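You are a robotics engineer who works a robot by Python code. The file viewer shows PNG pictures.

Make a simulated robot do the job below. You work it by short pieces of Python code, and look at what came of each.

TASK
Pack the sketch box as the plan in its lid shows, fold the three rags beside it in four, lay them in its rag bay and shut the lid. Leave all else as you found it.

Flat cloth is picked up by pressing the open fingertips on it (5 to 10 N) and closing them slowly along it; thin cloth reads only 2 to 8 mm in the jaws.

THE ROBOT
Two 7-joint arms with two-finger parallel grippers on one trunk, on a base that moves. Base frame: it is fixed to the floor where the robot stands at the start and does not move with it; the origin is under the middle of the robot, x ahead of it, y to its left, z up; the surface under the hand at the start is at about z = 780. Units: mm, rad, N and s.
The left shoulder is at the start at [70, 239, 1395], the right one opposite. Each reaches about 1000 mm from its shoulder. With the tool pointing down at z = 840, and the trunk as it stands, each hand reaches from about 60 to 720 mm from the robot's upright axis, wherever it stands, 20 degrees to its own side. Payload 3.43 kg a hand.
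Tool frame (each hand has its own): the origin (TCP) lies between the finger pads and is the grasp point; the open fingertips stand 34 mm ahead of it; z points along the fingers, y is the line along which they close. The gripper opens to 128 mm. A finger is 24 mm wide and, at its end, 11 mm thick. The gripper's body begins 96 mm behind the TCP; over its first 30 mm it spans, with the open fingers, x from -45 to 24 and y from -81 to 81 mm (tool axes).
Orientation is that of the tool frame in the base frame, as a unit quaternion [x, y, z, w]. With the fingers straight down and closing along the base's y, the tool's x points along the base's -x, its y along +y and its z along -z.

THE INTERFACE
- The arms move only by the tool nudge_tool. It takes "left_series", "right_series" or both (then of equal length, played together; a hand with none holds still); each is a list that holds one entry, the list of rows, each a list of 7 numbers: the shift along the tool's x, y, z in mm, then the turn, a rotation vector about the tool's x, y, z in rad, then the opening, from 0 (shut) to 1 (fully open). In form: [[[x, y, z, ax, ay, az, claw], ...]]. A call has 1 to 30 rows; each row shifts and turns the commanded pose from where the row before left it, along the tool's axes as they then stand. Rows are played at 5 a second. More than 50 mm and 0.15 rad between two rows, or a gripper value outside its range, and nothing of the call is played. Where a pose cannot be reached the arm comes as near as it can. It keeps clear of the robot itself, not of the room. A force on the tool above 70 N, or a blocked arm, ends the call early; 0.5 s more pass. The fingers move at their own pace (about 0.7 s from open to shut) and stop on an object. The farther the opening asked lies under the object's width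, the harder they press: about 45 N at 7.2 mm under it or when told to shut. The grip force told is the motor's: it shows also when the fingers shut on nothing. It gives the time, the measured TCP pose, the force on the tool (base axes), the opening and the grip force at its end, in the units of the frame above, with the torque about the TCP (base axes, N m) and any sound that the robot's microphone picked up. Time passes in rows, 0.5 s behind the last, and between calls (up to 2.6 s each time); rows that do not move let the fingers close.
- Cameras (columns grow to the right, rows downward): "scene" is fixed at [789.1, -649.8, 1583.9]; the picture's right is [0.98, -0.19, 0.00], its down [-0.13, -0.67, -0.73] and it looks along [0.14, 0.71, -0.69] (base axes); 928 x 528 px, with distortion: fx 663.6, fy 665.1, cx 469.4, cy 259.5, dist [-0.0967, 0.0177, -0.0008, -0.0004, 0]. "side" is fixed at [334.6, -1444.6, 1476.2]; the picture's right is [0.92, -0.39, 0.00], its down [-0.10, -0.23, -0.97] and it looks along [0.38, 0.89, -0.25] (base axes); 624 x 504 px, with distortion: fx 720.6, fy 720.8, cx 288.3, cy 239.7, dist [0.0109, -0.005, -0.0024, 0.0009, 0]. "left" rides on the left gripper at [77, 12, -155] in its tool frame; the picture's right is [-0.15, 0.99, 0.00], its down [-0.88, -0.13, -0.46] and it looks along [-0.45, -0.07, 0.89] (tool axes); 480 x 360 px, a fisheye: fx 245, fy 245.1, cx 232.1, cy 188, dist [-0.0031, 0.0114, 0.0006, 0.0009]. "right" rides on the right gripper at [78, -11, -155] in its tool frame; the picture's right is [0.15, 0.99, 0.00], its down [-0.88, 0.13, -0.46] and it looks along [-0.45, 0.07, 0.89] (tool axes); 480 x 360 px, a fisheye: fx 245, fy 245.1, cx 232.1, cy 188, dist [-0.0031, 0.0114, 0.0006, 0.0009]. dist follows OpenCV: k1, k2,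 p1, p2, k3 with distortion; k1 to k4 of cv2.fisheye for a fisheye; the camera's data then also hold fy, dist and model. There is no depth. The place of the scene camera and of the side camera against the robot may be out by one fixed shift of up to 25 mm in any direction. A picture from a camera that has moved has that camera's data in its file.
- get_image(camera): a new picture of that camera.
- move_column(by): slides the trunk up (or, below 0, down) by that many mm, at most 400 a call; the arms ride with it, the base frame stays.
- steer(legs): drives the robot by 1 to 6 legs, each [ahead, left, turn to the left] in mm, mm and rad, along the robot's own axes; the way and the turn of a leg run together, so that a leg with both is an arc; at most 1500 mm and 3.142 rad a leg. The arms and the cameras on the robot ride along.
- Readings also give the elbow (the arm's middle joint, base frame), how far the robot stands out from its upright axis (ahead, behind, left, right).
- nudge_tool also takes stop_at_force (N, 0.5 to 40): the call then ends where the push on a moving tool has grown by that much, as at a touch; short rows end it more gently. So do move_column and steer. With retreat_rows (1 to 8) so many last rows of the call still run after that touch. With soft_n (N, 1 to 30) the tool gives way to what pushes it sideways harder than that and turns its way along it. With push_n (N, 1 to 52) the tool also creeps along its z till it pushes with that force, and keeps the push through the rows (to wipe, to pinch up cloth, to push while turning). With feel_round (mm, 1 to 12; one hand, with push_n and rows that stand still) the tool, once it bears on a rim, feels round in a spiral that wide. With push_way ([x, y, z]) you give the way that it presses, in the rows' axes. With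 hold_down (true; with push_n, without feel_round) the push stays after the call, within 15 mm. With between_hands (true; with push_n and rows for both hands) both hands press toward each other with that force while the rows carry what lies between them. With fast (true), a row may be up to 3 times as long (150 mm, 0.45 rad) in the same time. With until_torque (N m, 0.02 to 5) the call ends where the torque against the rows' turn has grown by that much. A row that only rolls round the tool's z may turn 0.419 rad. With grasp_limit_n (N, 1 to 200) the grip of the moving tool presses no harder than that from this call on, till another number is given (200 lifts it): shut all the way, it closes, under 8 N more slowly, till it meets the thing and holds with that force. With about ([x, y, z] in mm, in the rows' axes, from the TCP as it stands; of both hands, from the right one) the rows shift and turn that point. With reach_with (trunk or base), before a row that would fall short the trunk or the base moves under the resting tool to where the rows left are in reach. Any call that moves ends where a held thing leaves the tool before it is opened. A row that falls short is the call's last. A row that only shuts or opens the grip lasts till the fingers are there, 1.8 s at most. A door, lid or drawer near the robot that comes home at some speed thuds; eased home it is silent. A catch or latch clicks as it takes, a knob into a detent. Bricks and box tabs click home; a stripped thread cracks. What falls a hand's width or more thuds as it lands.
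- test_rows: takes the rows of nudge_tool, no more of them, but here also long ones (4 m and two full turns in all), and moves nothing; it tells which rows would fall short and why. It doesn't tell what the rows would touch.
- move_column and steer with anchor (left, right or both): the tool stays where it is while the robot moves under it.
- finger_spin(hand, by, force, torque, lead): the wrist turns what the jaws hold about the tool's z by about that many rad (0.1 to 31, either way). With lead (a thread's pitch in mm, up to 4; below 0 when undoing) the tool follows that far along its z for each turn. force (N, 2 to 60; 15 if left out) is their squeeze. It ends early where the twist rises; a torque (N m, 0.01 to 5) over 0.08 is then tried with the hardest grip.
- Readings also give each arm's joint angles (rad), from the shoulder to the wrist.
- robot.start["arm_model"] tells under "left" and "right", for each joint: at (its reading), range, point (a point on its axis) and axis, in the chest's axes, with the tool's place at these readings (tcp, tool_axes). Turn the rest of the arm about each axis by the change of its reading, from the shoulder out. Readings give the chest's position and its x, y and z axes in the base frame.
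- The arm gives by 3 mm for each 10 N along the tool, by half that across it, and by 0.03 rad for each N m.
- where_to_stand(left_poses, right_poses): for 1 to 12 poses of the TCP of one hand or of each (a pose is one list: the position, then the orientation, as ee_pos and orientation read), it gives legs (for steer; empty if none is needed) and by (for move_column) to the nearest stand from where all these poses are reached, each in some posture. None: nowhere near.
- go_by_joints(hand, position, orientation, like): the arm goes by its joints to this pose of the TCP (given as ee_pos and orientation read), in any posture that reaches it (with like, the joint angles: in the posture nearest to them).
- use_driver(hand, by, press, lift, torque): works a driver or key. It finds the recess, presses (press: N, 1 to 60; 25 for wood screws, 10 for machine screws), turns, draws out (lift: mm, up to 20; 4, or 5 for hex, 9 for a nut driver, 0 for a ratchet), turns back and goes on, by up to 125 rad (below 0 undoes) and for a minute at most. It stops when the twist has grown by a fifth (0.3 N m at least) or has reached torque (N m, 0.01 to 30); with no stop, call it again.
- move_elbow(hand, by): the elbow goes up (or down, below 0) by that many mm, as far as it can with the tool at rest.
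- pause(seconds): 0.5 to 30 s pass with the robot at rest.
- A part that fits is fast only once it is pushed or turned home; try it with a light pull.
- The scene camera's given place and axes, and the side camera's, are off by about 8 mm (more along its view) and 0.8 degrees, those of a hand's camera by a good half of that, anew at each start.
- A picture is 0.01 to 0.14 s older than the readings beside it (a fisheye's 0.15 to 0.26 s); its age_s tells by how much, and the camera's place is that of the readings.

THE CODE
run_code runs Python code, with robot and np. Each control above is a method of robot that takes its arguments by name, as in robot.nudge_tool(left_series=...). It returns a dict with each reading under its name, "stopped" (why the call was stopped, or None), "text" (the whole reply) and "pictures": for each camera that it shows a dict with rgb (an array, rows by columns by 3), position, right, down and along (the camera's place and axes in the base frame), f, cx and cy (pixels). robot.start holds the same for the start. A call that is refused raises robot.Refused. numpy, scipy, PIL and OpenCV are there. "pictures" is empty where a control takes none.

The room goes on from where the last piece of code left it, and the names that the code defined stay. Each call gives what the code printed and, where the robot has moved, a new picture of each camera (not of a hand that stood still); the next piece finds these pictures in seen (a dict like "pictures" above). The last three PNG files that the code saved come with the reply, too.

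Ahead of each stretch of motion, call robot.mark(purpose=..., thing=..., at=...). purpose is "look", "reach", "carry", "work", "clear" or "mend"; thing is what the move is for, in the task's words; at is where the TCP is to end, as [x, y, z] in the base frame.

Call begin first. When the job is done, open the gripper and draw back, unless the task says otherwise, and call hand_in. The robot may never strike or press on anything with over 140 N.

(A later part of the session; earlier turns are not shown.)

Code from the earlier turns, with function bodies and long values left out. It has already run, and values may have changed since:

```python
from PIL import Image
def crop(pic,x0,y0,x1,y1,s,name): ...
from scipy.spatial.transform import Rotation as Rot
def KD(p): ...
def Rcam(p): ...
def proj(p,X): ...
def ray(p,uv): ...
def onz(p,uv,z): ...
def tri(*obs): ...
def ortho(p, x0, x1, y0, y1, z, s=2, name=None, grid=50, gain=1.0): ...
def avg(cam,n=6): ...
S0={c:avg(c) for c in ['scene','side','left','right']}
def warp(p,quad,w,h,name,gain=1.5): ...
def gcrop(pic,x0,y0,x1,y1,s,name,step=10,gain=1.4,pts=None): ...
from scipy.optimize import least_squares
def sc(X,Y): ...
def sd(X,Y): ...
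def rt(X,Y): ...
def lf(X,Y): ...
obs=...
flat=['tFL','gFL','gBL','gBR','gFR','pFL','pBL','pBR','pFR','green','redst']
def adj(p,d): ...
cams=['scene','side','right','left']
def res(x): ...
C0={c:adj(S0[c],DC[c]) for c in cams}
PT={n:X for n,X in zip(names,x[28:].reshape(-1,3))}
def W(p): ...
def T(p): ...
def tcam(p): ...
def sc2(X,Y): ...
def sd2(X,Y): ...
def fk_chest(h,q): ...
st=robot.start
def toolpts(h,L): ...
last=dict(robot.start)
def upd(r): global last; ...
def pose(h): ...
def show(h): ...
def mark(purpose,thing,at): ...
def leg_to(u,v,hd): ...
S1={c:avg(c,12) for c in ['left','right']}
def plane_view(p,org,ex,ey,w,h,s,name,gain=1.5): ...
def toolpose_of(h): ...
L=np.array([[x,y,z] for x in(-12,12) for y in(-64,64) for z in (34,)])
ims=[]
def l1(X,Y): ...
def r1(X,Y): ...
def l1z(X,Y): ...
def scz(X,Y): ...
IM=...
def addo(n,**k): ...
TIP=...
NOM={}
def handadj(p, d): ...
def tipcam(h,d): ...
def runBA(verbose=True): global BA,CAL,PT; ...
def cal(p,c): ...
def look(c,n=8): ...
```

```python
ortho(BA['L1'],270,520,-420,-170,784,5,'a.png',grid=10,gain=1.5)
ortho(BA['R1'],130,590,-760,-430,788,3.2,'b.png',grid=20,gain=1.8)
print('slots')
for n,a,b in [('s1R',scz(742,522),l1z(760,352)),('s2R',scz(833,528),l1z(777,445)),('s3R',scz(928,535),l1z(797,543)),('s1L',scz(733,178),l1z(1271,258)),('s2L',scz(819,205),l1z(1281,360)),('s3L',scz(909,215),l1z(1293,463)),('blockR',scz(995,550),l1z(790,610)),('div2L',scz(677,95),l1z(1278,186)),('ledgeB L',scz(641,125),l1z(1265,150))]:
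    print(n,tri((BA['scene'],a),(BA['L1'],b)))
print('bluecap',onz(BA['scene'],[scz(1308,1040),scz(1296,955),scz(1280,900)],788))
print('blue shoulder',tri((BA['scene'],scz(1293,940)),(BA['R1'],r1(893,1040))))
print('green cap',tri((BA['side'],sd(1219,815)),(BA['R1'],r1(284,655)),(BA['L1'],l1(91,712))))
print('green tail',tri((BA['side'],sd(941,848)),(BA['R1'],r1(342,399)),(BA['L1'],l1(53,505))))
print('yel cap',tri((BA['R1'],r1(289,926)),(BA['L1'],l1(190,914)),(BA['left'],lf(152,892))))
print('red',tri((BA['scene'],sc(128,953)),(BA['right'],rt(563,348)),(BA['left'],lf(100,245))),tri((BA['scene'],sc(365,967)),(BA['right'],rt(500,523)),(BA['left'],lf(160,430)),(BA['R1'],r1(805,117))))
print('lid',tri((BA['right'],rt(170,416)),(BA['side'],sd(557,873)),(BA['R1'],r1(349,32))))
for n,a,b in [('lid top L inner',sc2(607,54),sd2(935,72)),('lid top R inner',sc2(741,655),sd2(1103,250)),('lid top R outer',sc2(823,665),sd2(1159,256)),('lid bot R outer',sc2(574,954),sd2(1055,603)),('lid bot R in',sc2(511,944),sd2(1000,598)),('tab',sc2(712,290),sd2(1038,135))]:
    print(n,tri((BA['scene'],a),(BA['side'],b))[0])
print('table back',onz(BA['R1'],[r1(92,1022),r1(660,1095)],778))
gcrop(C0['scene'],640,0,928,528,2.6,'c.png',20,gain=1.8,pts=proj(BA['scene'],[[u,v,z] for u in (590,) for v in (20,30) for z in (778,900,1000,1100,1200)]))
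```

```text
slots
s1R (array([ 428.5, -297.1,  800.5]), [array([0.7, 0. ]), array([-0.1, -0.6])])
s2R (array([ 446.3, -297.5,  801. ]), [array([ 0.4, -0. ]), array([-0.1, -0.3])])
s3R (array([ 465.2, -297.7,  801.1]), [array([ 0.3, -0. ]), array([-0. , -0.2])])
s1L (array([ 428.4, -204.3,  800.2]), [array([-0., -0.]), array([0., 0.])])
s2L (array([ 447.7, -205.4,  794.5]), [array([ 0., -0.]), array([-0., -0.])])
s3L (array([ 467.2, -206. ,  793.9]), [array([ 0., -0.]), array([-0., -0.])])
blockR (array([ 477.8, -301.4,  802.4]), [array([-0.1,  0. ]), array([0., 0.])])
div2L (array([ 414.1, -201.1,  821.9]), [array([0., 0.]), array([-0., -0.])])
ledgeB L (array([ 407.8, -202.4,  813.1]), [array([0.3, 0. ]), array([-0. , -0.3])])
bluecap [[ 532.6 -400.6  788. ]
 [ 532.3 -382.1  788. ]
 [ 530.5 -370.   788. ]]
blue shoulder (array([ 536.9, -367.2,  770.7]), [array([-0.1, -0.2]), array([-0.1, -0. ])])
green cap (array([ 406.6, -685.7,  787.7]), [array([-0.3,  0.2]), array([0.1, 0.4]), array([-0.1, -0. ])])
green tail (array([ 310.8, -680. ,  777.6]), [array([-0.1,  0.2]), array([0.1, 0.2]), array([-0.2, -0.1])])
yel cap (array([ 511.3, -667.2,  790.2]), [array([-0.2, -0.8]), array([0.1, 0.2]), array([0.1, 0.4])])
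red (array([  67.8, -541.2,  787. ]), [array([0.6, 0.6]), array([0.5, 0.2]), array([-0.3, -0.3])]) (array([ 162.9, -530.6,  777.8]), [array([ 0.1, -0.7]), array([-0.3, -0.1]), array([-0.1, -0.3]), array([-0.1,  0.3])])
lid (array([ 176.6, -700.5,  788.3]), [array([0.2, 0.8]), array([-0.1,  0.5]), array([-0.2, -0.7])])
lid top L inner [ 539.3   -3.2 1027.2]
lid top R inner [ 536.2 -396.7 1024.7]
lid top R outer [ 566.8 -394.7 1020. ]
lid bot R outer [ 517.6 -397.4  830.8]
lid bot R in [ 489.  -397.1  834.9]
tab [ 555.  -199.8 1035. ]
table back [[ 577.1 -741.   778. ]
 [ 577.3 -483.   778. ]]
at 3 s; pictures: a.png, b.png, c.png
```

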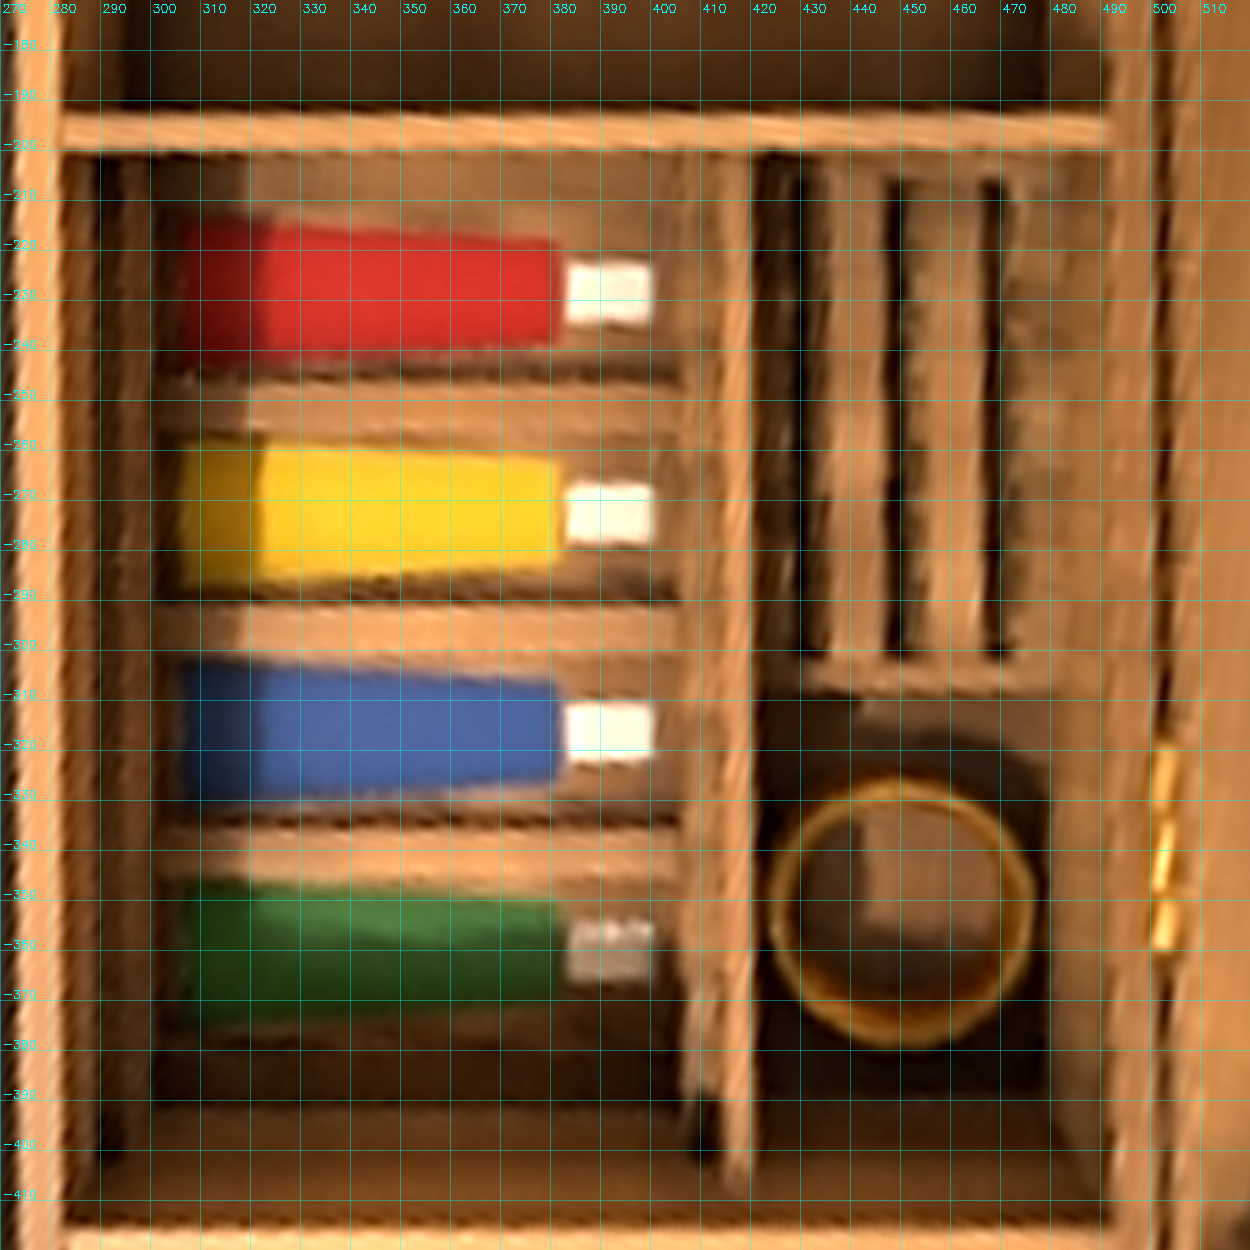

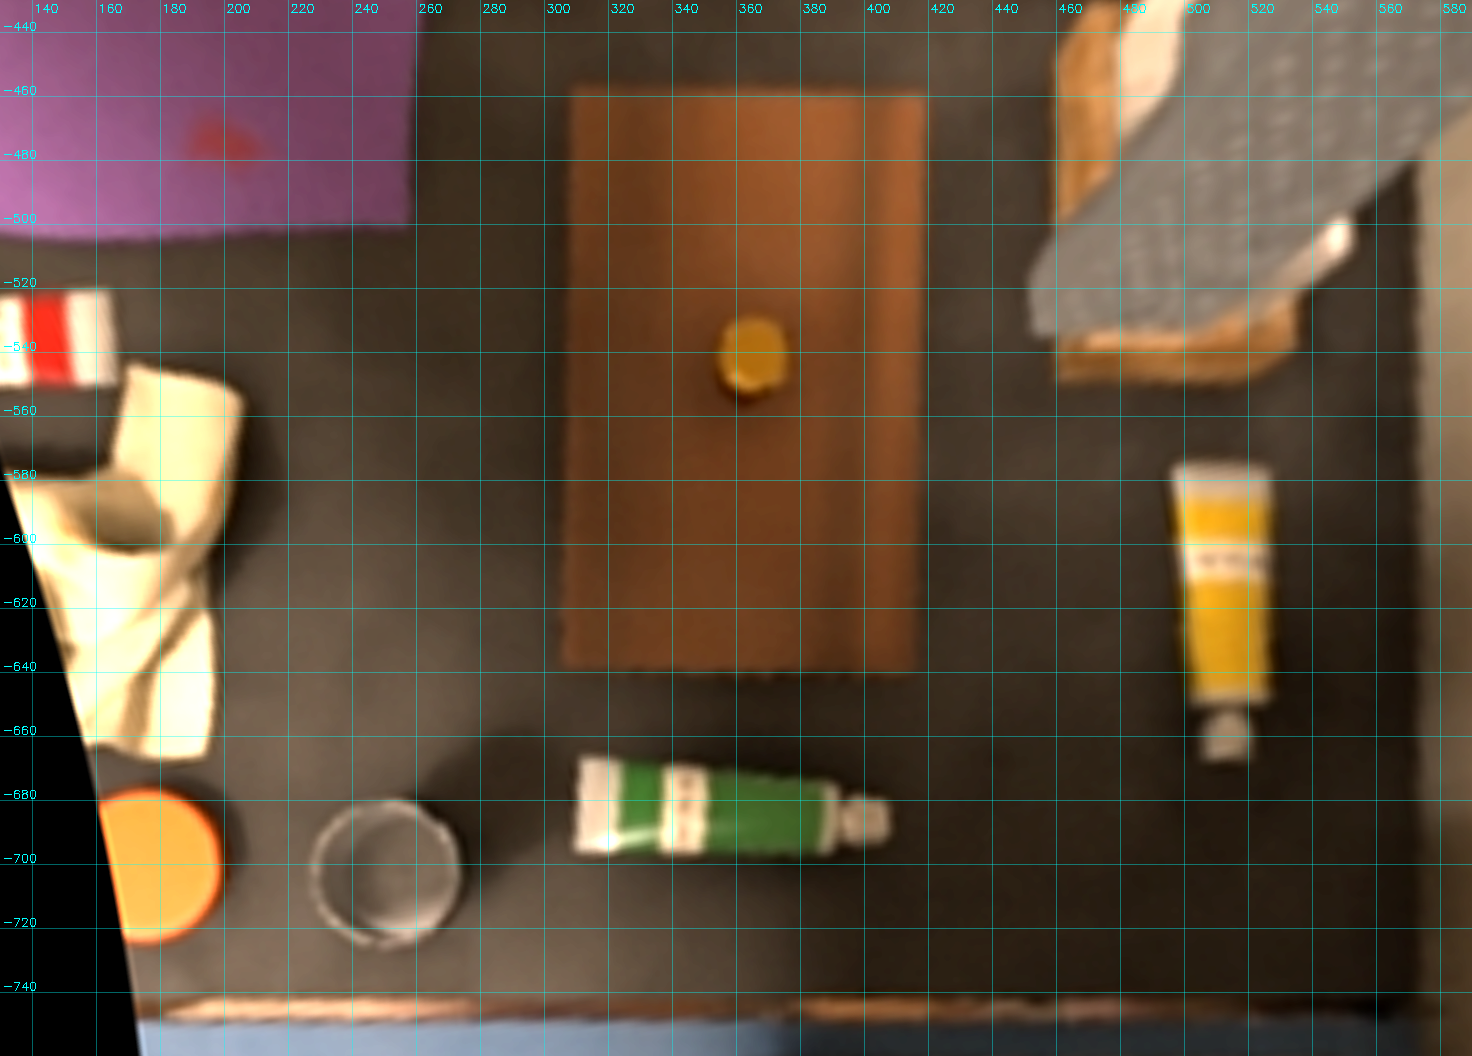

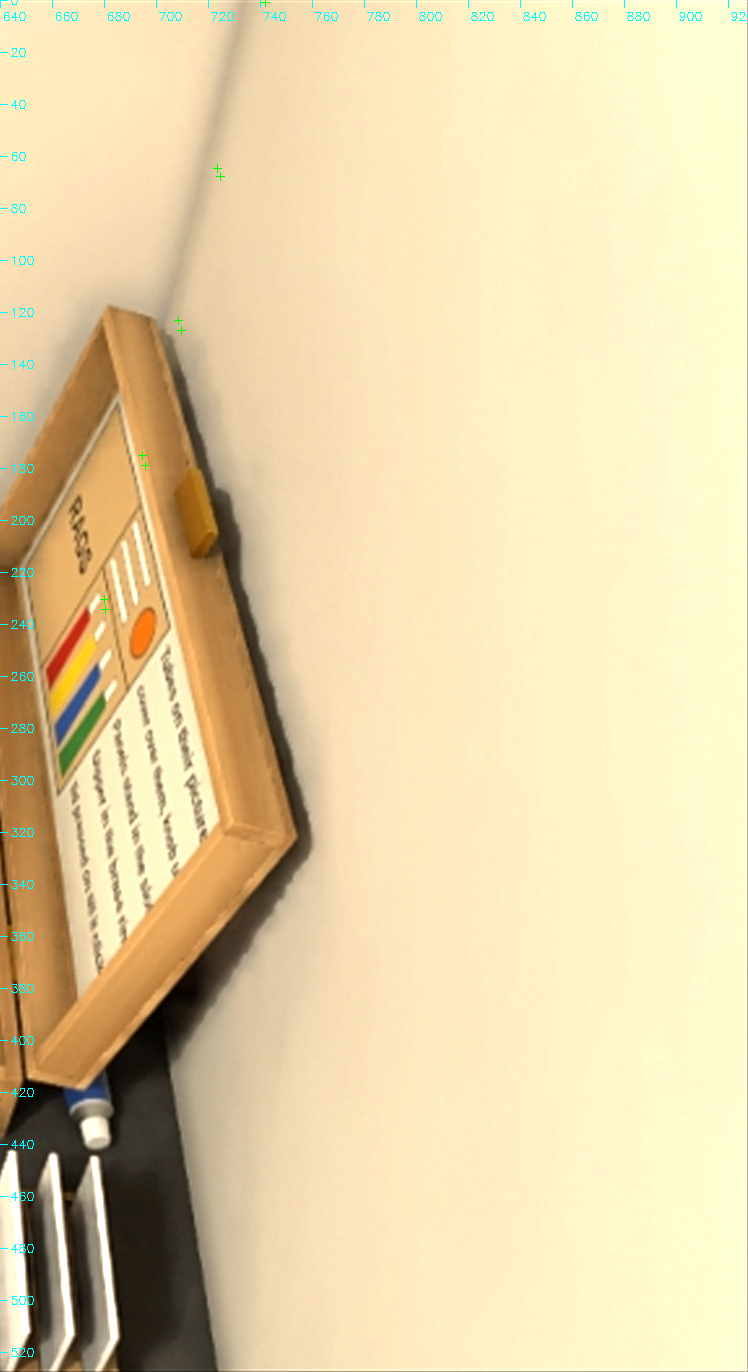

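```python
from scipy.spatial.transform import Slerp
R0=np.array([[-1,0,0],[0,1,0],[0,0,-1.]])
def Rz(a): return Rot.from_euler('z',a,degrees=True).as_matrix()
def Ry(a): return Rot.from_euler('y',a,degrees=True).as_matrix()
def Rx(a): return Rot.from_euler('x',a,degrees=True).as_matrix()
def ori(yaw=0,lean=0,side=0):
    # lean>0: wrist toward the robot (fingers point away); side>0: wrist toward the right (-v)
    return Rx(side)@Ry(-lean)@Rz(yaw)@R0
def tip2tcp(tip,R): return np.array(tip,float)-34*R[:,2]
def dense(start,wps,blend=40):
    # wps: (pos,R,width mm,speed mm/row[,blend])
    Pn=[np.array(start[0],float)]+[np.array(w[0],float) for w in wps]; Rn=[start[1]]+[w[1] for w in wps]
    Wn=[start[2]]+[w[2] for w in wps]; Vn=[w[3] for w in wps]; n=len(wps)
    sl=Slerp(np.arange(n+1),Rot.from_matrix(Rn))
    Ln=[max(np.linalg.norm(Pn[i+1]-Pn[i]),150*Rot.from_matrix(Rn[i].T@Rn[i+1]).magnitude(),0.3*abs(Wn[i+1]-Wn[i]),1e-3) for i in range(n)]
    def at(t):
        t=min(max(t,0),n); i=min(int(t),n-1); f=t-i
        return Pn[i]*(1-f)+Pn[i+1]*f, sl(t), Wn[i]*(1-f)+Wn[i+1]*f, Vn[i]
    bl=[0]+[min((wps[i][4] if len(wps[i])>4 else blend),0.5*Ln[i],0.5*Ln[i+1]) for i in range(n-1)]+[0]
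    out=[]
    for i in range(n):
        for t in np.linspace(i+bl[i]/Ln[i],i+1-bl[i+1]/Ln[i],60): out.append(at(min(t,i+1-1e-9)))
        if i<n-1 and bl[i+1]>0:
            a=at(i+1-bl[i+1]/Ln[i]); b=at(i+1); c=at(i+1+bl[i+1]/Ln[i+1])
            ra=(b[1].inv()*a[1]).as_rotvec(); rc=(b[1].inv()*c[1]).as_rotvec()
            for f in np.linspace(0,1,30):
                k=((1-f)**2,2*f*(1-f),f*f)
                out.append((k[0]*a[0]+k[1]*b[0]+k[2]*c[0],b[1]*Rot.from_rotvec(k[0]*ra+k[2]*rc),k[0]*a[2]+k[1]*b[2]+k[2]*c[2],Vn[i]*(1-f)+Vn[i+1]*f))
    return out
def timed(D,wmax=0.14,acc=14):
    P_=np.array([d[0] for d in D]); Rr=Rot.concatenate([d[1] for d in D]); Wd=np.array([d[2] for d in D]); V=np.array([d[3] for d in D])
    dp=np.linalg.norm(np.diff(P_,axis=0),axis=1); dr=(Rr[:-1].inv()*Rr[1:]).magnitude()
    ds=np.maximum.reduce([dp,dr/wmax*V[1:],np.abs(np.diff(Wd))/30*V[1:]])+1e-7
    v=V.astype(float).copy(); v[0]=min(v[0],6); v[-1]=min(v[-1],4)
    for i in range(1,len(v)): v[i]=min(v[i],np.sqrt(v[i-1]**2+2*acc*ds[i-1]))
    for i in range(len(v)-2,-1,-1): v[i]=min(v[i],np.sqrt(v[i+1]**2+2*acc*ds[i]))
    t=np.r_[0,np.cumsum(ds/(0.5*(v[1:]+v[:-1])))]
    return t,P_,Rr,Wd
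def sample(tm,n):
    t,P_,Rr,Wd=tm; ts=np.minimum(np.linspace(0,t[-1],n+1),t[-1]); Rs=Slerp(t,Rr)(ts)
    return [(np.array([np.interp(x,t,P_[:,k]) for k in range(3)]),Rs[i].as_matrix(),float(np.interp(x,t,Wd))) for i,x in enumerate(ts)]
def torows(S):
    return [[float(v) for v in a[1].T@(b[0]-a[0])]+[float(v) for v in Rot.from_matrix(a[1].T@b[1]).as_rotvec()]+[float(np.clip(b[2]/128,0,1))] for a,b in zip(S[:-1],S[1:])]
WC={'left':128.,'right':128.}
def plan(**k):
    tms={h:timed(dense((*pose(h),WC[h]),w)) for h,w in k.items()}
    n=max(1,int(np.ceil(max(t[0][-1] for t in tms.values()))))
    return {h:sample(t,n) for h,t in tms.items()}
# ---- clearance model
def boxpts(x0,x1,y0,y1,z0,z1,st=8):
    g=np.meshgrid(*[np.linspace(a,b,max(2,int((b-a)/st)+1)) for a,b in((x0,x1),(y0,y1),(z0,z1))],indexing='ij'); P_=np.stack(g,-1)
    m=np.ones(P_.shape[:3],bool); m[1:-1,1:-1,1:-1]=False; return P_[m]
_cyl=np.array([[r*np.cos(a),r*np.sin(a),z] for z,r in((-155,40),(-175,40),(-195,42),(-215,55),(-236,62),(-260,55),(-285,25)) for a in np.linspace(0,6.28,20)])
_body=np.r_[boxpts(-24,24,-81,81,-150,-96),boxpts(-45,-24,-30,30,-150,-105),_cyl]
def handpts(h,w):
    f=[boxpts(-12,12,w/2,w/2+11,5,34,4),boxpts(-12,12,w/2,w/2+17,-96,5,5)]; f=np.vstack(f)
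    s=1 if h=='left' else -1
    return {'fing':np.r_[f,f*[1,-1,1]],'body':_body,'cam':boxpts(58,102,s*12-20,s*12+20,-195,-148)}
def bx(u0,u1,v0,v1,z0,z1,R=np.eye(3),o=np.zeros(3)): return (np.array([u0,v0,z0],float),np.array([u1,v1,z1],float),R,o)
def lidboxes(a):
    R=Ry(a); o=np.array([488,0,834.])
    return {'lidtop':bx(-201,-1,-397,-5,24,30,R,o),'lidF':bx(-201,-193,-397,-5,0,30,R,o),'lidB':bx(-9,-1,-397,-5,0,30,R,o),'lidR':bx(-201,-1,-397,-389,0,30,R,o),'lidL':bx(-201,-1,-13,-5,0,30,R,o),'tab':bx(-210,-201,-225,-175,8,22,R,o)}
ENV={'table':bx(5,578,-2000,2,700,778),'wallB':bx(578,900,-2000,500,0,2500),'wallL':bx(-2000,900,18,300,0,2500),'handle':bx(-260,-60,-35,30,990,1060),
 'boxF':bx(287,295,-397,-5,778,834),'boxB':bx(479,487,-397,-5,778,834),'boxR':bx(287,487,-397,-389,778,834),'boxL':bx(287,487,-13,-5,778,834),'div':bx(287,487,-200,-193,778,833),'div2':bx(411,417,-397,-200,778,822),'floor':bx(287,487,-397,-5,778,784),
 'rack':bx(461,527,-548,-440,778,805),'p1':bx(474,477,-537,-449,778,851),'p2':bx(493,496,-537,-449,778,851),'p3':bx(511.5,514.5,-537,-449,778,851),
 'cup':bx(235,278,-725,-682,778,836),'card':bx(0,340,-1200,-756,-6,6,Ry(-52),np.array([365,0,778.]))}
ENV.update(lidboxes(104.5))
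def bdist(P_,b):
    q=(P_-b[3])@b[2]; d=np.maximum(b[0]-q,q-b[1]); return (np.linalg.norm(np.maximum(d,0),axis=1)+np.minimum(d.max(1),0)).min()
def clearance(h,S,thr=15,quiet=False):
    res={}
    S2=[S[0]]
    for a,b in zip(S[:-1],S[1:]):
        S2+=[((a[0]+b[0])/2,Rot.from_matrix([a[1],b[1]]).mean().as_matrix(),(a[2]+b[2])/2),b]
    for i,(p,R,w) in enumerate(S2):
        for part,L_ in handpts(h,w).items():
            P_=L_@R.T+p
            for n,b in ENV.items():
                d=bdist(P_,b)
                if d<thr and d<res.get((part,n),(1e9,))[0]: res[(part,n)]=(round(float(d),1),i/2)
    if not quiet: print(h,len(S)-1,'rows; near:',res)
    return res
def check(PL,thr=15,widths=None):
    for h,S in PL.items():
        clearance(h,[(p,R,max(w,widths or 0)) for p,R,w in S],thr)
    if len(S)<=31: print(robot.test_rows(**{h+'_series':[torows(S)] for h,S in PL.items()})['text'][:700])
def play(PL,quiet=False,**kw):
    rows={h:torows(S) for h,S in PL.items()}; n=len(next(iter(rows.values()))); nc=int(np.ceil(n/30)); cs=int(np.ceil(n/nc))
    for i in range(0,n,cs):
        r=upd(robot.nudge_tool(**{h+'_series':[rw[i:i+cs]] for h,rw in rows.items()},**kw))
        for h in rows: WC[h]=rows[h][min(i+cs,n)-1][6]*128
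        extra=[l for l in r['text'].split('\n') if not any(l.startswith(s) for s in('time_s','left_','right_','trunk travel','robot x','stands out','chest '))]
        if r['stopped'] or extra: print('STOP:',r['stopped'],extra)
        if r['stopped']: break
    if not quiet:
        for h,S in PL.items():
            p,R=pose(h); print('  err',p-S[-1][0],np.degrees(Rot.from_matrix(R@S[-1][1].T).as_rotvec()),end=' '); show(h)
    return r
for h in ('left','right'):
    p,R=pose(h); clearance(h,[(p-[0,0,z],R,128) for z in (0,40,80,130)],40)
mark('reach','panels',[461,-215,908])
r=upd(robot.move_column(by=-130)); print(r['stopped']); show('left'); show('right'); print(T(last['chest position']))
```

```text
left 3 rows; near: {('body', 'lidF'): (30.1, 3.0), ('fing', 'lidB'): (35.8, 3.0)}
right 3 rows; near: {}
None
left tcp [ 459.5 -213.7  909.8] z [-0.001, 0.004, -1.0] y [-0.004, 1.0, 0.004] w 128.1 gf 0.1 F [ 0.8 -0.5  0.2] elbow [ 158.8 -104.  1027. ] q [0.9, 0.26, -0.48, 1.31, 0.59, -2.02, 0.42]
right tcp [ 378.3 -698.1  942.2] z [-0.002, 0.002, -1.0] y [-0.002, 1.0, 0.002] w 128.1 gf 0.1 F [-0.2  0.4  0.3] elbow [ 134.6 -931.2 1126. ] q [1.11, 0.7, -1.09, 1.68, -1.9, 1.77, -2.28]
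[-248.2 -439.4 1265.5]
at 5 s; pictures: scene, right, left, side
```

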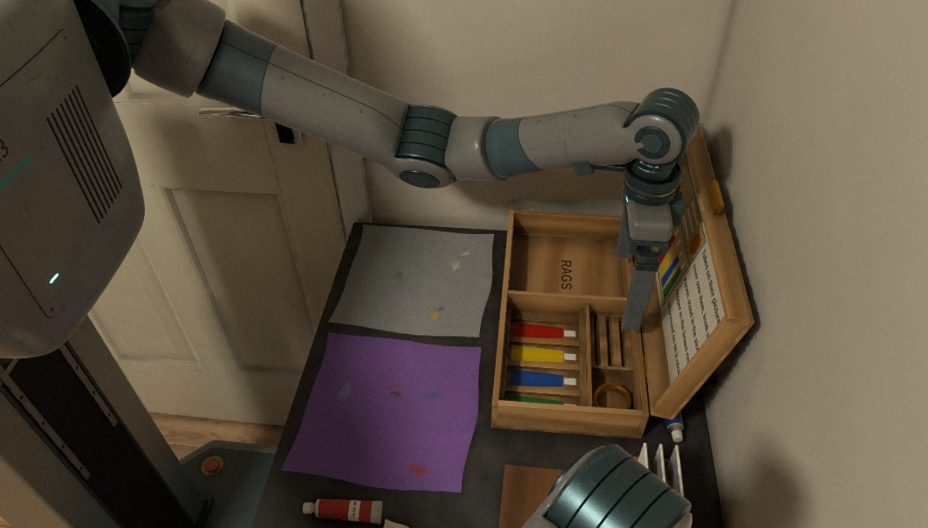

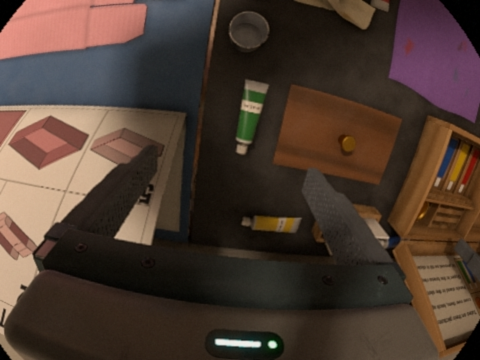

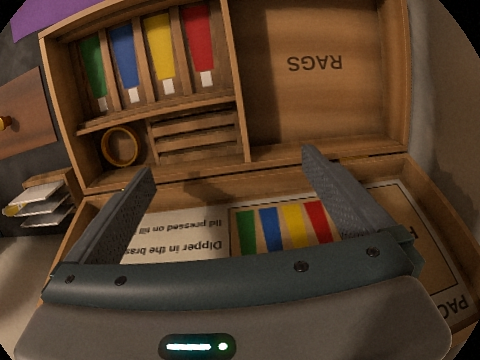

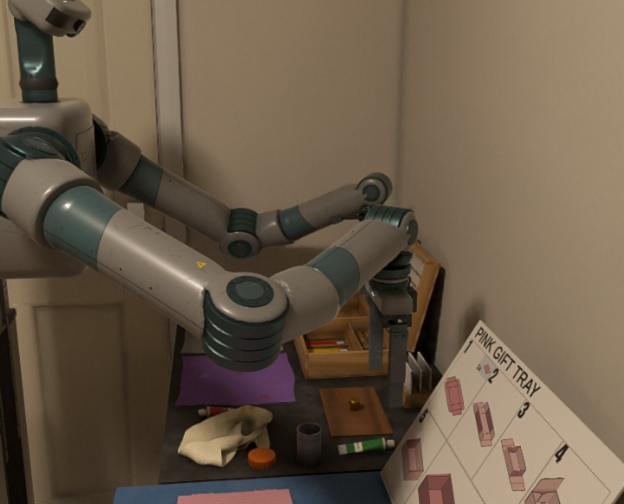

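```python
L2=look('left',12); R2=look('right',12)
ortho(L2,270,520,-420,-170,784,4.5,'a.png',grid=10,gain=1.5)
a=ortho(L2,400,500,-400,-190,800,5.5,None,grid=10,gain=1.8); b=ortho(BA['scene'],400,500,-400,-190,800,5.5,None,grid=10,gain=1.8)
Image.fromarray(np.hstack([a,b])).save('b.png')
ortho(R2,200,590,-760,-430,788,3.4,'c.png',grid=20,gain=1.8)
```

```text
at 5 s; pictures: a.png, b.png, c.png
```

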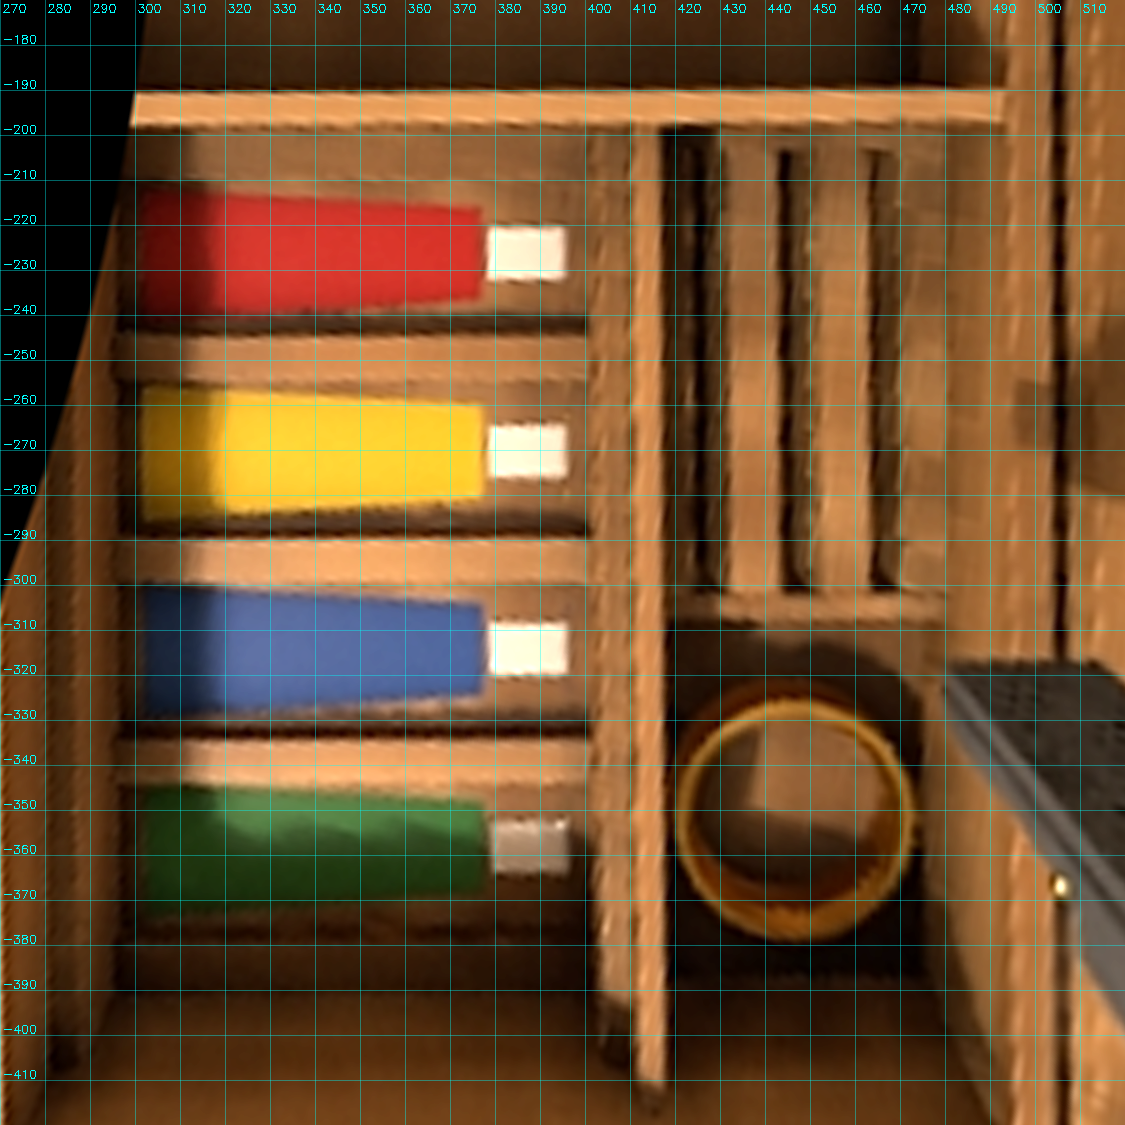

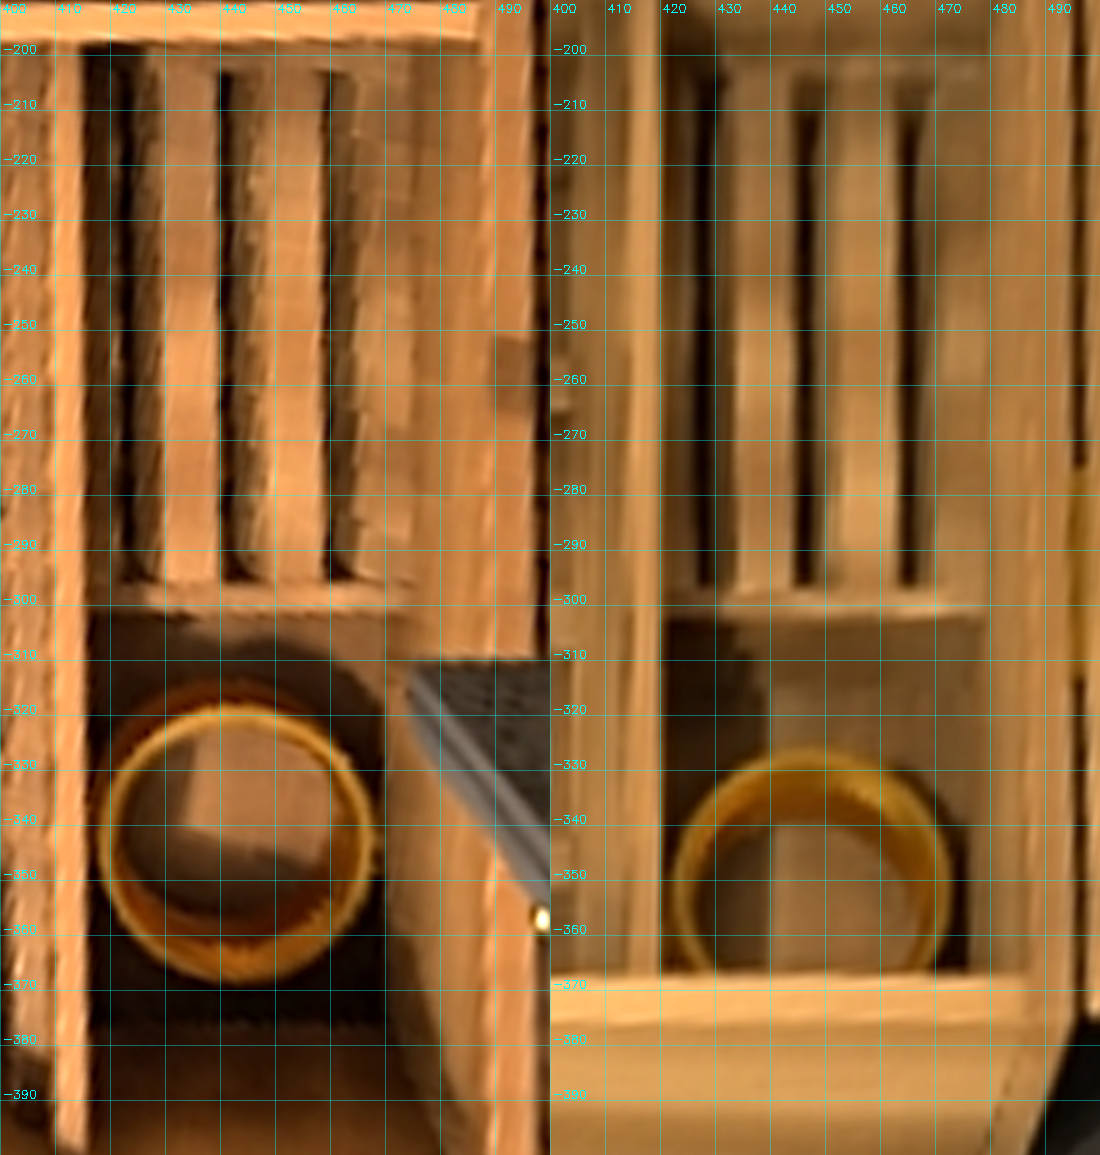

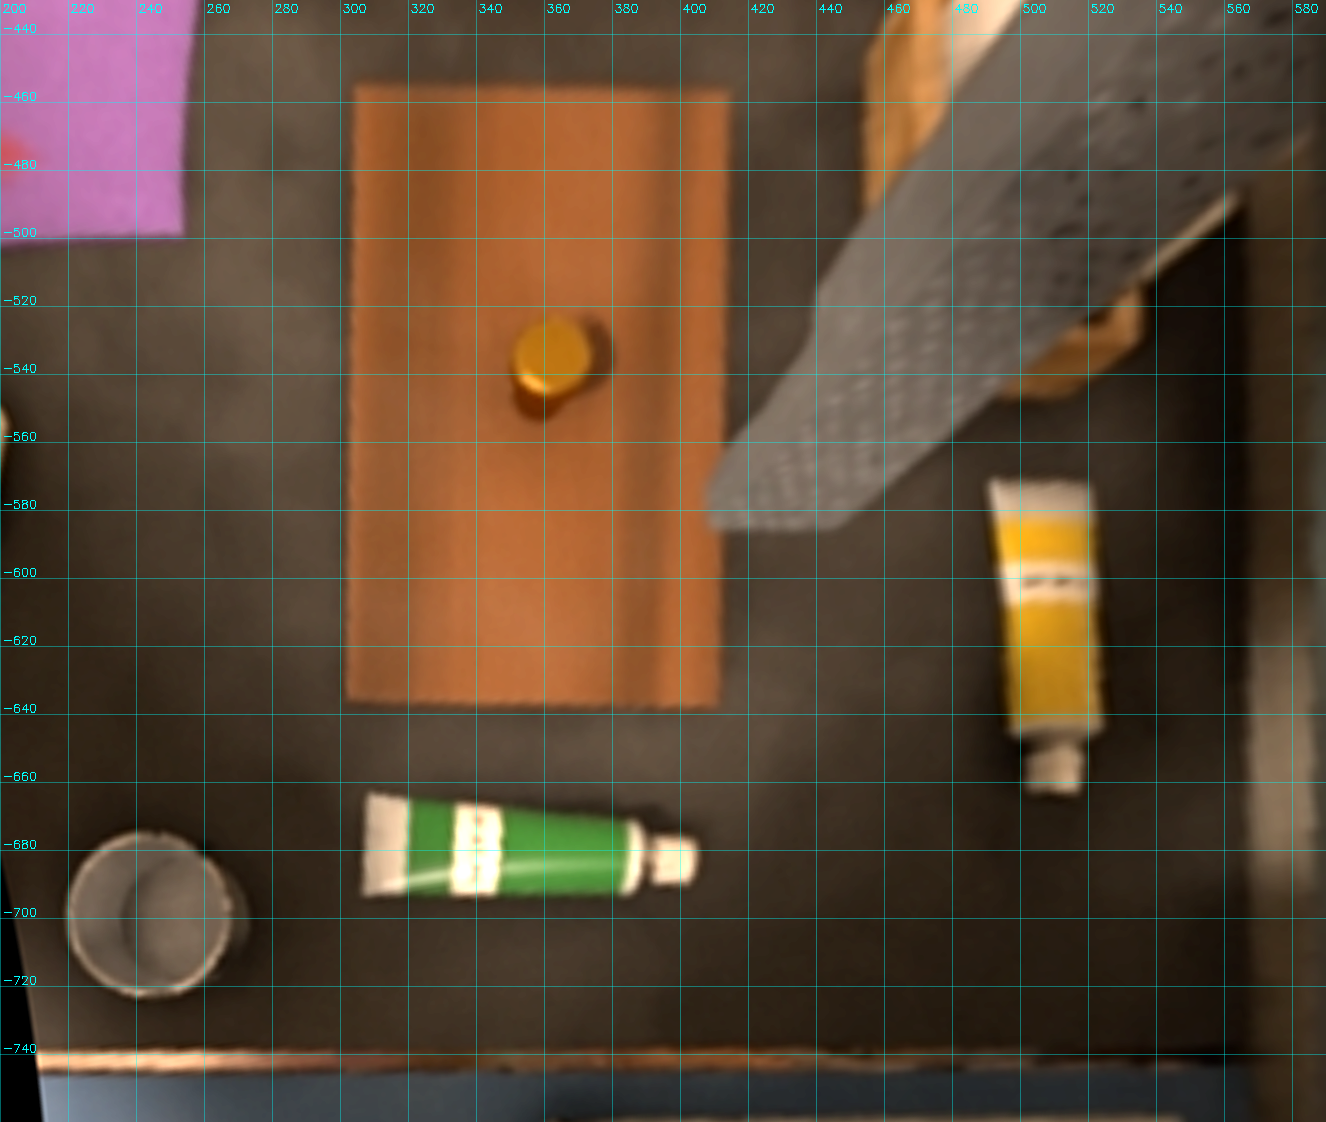

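```python
g=robot.get_image(camera='left'); print(g['text']); print({k:v for k,v in g['pictures']['left'].items() if k!='rgb'})
print(last['text'])
SC2=look('scene',12); SD2=look('side',12)
gcrop(L2,0,0,270,200,5.5,'a.png',20,pts=proj(L2,[PT[n] for n in PT]))
gcrop(R2,210,0,480,260,5,'b.png',20,gain=1.8,pts=proj(R2,[PT[n] for n in PT]))
def fpts(h,w=None):
    p,R=pose(h); w=last[h+'_gripper_width'] if w is None else w
    return np.array([[x,s*y,34] for x in(-12,12) for s in(-1,1) for y in(w/2,w/2+9)])@R.T+p
a=gcrop(SC2,600,220,680,350,8,None,10,2,proj(SC2,fpts('left'))); b=gcrop(SD2,350,300,430,430,8,None,10,2,proj(SD2,fpts('right')))
Image.fromarray(np.hstack([a,b])).save('c.png')
```

```text
taken
{'position': array([1055. ,  -13.4, 1065.2]), 'right': array([0.4, 0.9, 0. ]), 'down': array([ 0.8, -0.4,  0.5]), 'along': array([ 0.4, -0.2, -0.9]), 'f': 245.0, 'cx': 232.1, 'cy': 188.0, 'fy': 245.1, 'dist': array([-0.,  0.,  0.,  0.]), 'model': 'fisheye', 'age_s': 0.204}
time_s: 5.1
left_ee_pos: [1125.4, -46.8, 909.8]
left_orientation: [0.146, 0.989, 0.002, 0.0]
left_ft_force: [0.6, -0.7, 0.2]
left_moment: [0.13, 0.11, 0.0]
left_gripper_width: 128.1
left_grip_force: 0.1
left_joint angles: [0.895, 0.257, -0.482, 1.306, 0.588, -2.021, 0.417]
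left_elbow: [870.0, 146.0, 1027.0]
right_ee_pos: [906.2, -486.3, 942.2]
right_orientation: [0.147, 0.989, 0.001, -0.001]
right_ft_force: [-0.1, 0.4, 0.3]
right_moment: [-0.07, -0.03, 0.0]
right_gripper_width: 128.1
right_grip_force: 0.1
right_joint angles: [1.112, 0.702, -1.091, 1.681, -1.904, 1.766, -2.278]
right_elbow: [605.0, -638.0, 1126.0]
trunk travel left (down, up): [-745.0, 195.0]
robot x, y, heading: [377.6, -50.9, -0.292]
stands out: [770.0, 300.0, 410.0, 580.0]
chest position: [382.7, -55.7, 1265.5]
chest axes: [[0.9574, -0.2888, -0.0045], [0.2888, 0.9574, 0.0005], [0.0041, -0.0018, 1.0]]
at 5 s; pictures: a.png, b.png, c.png
```

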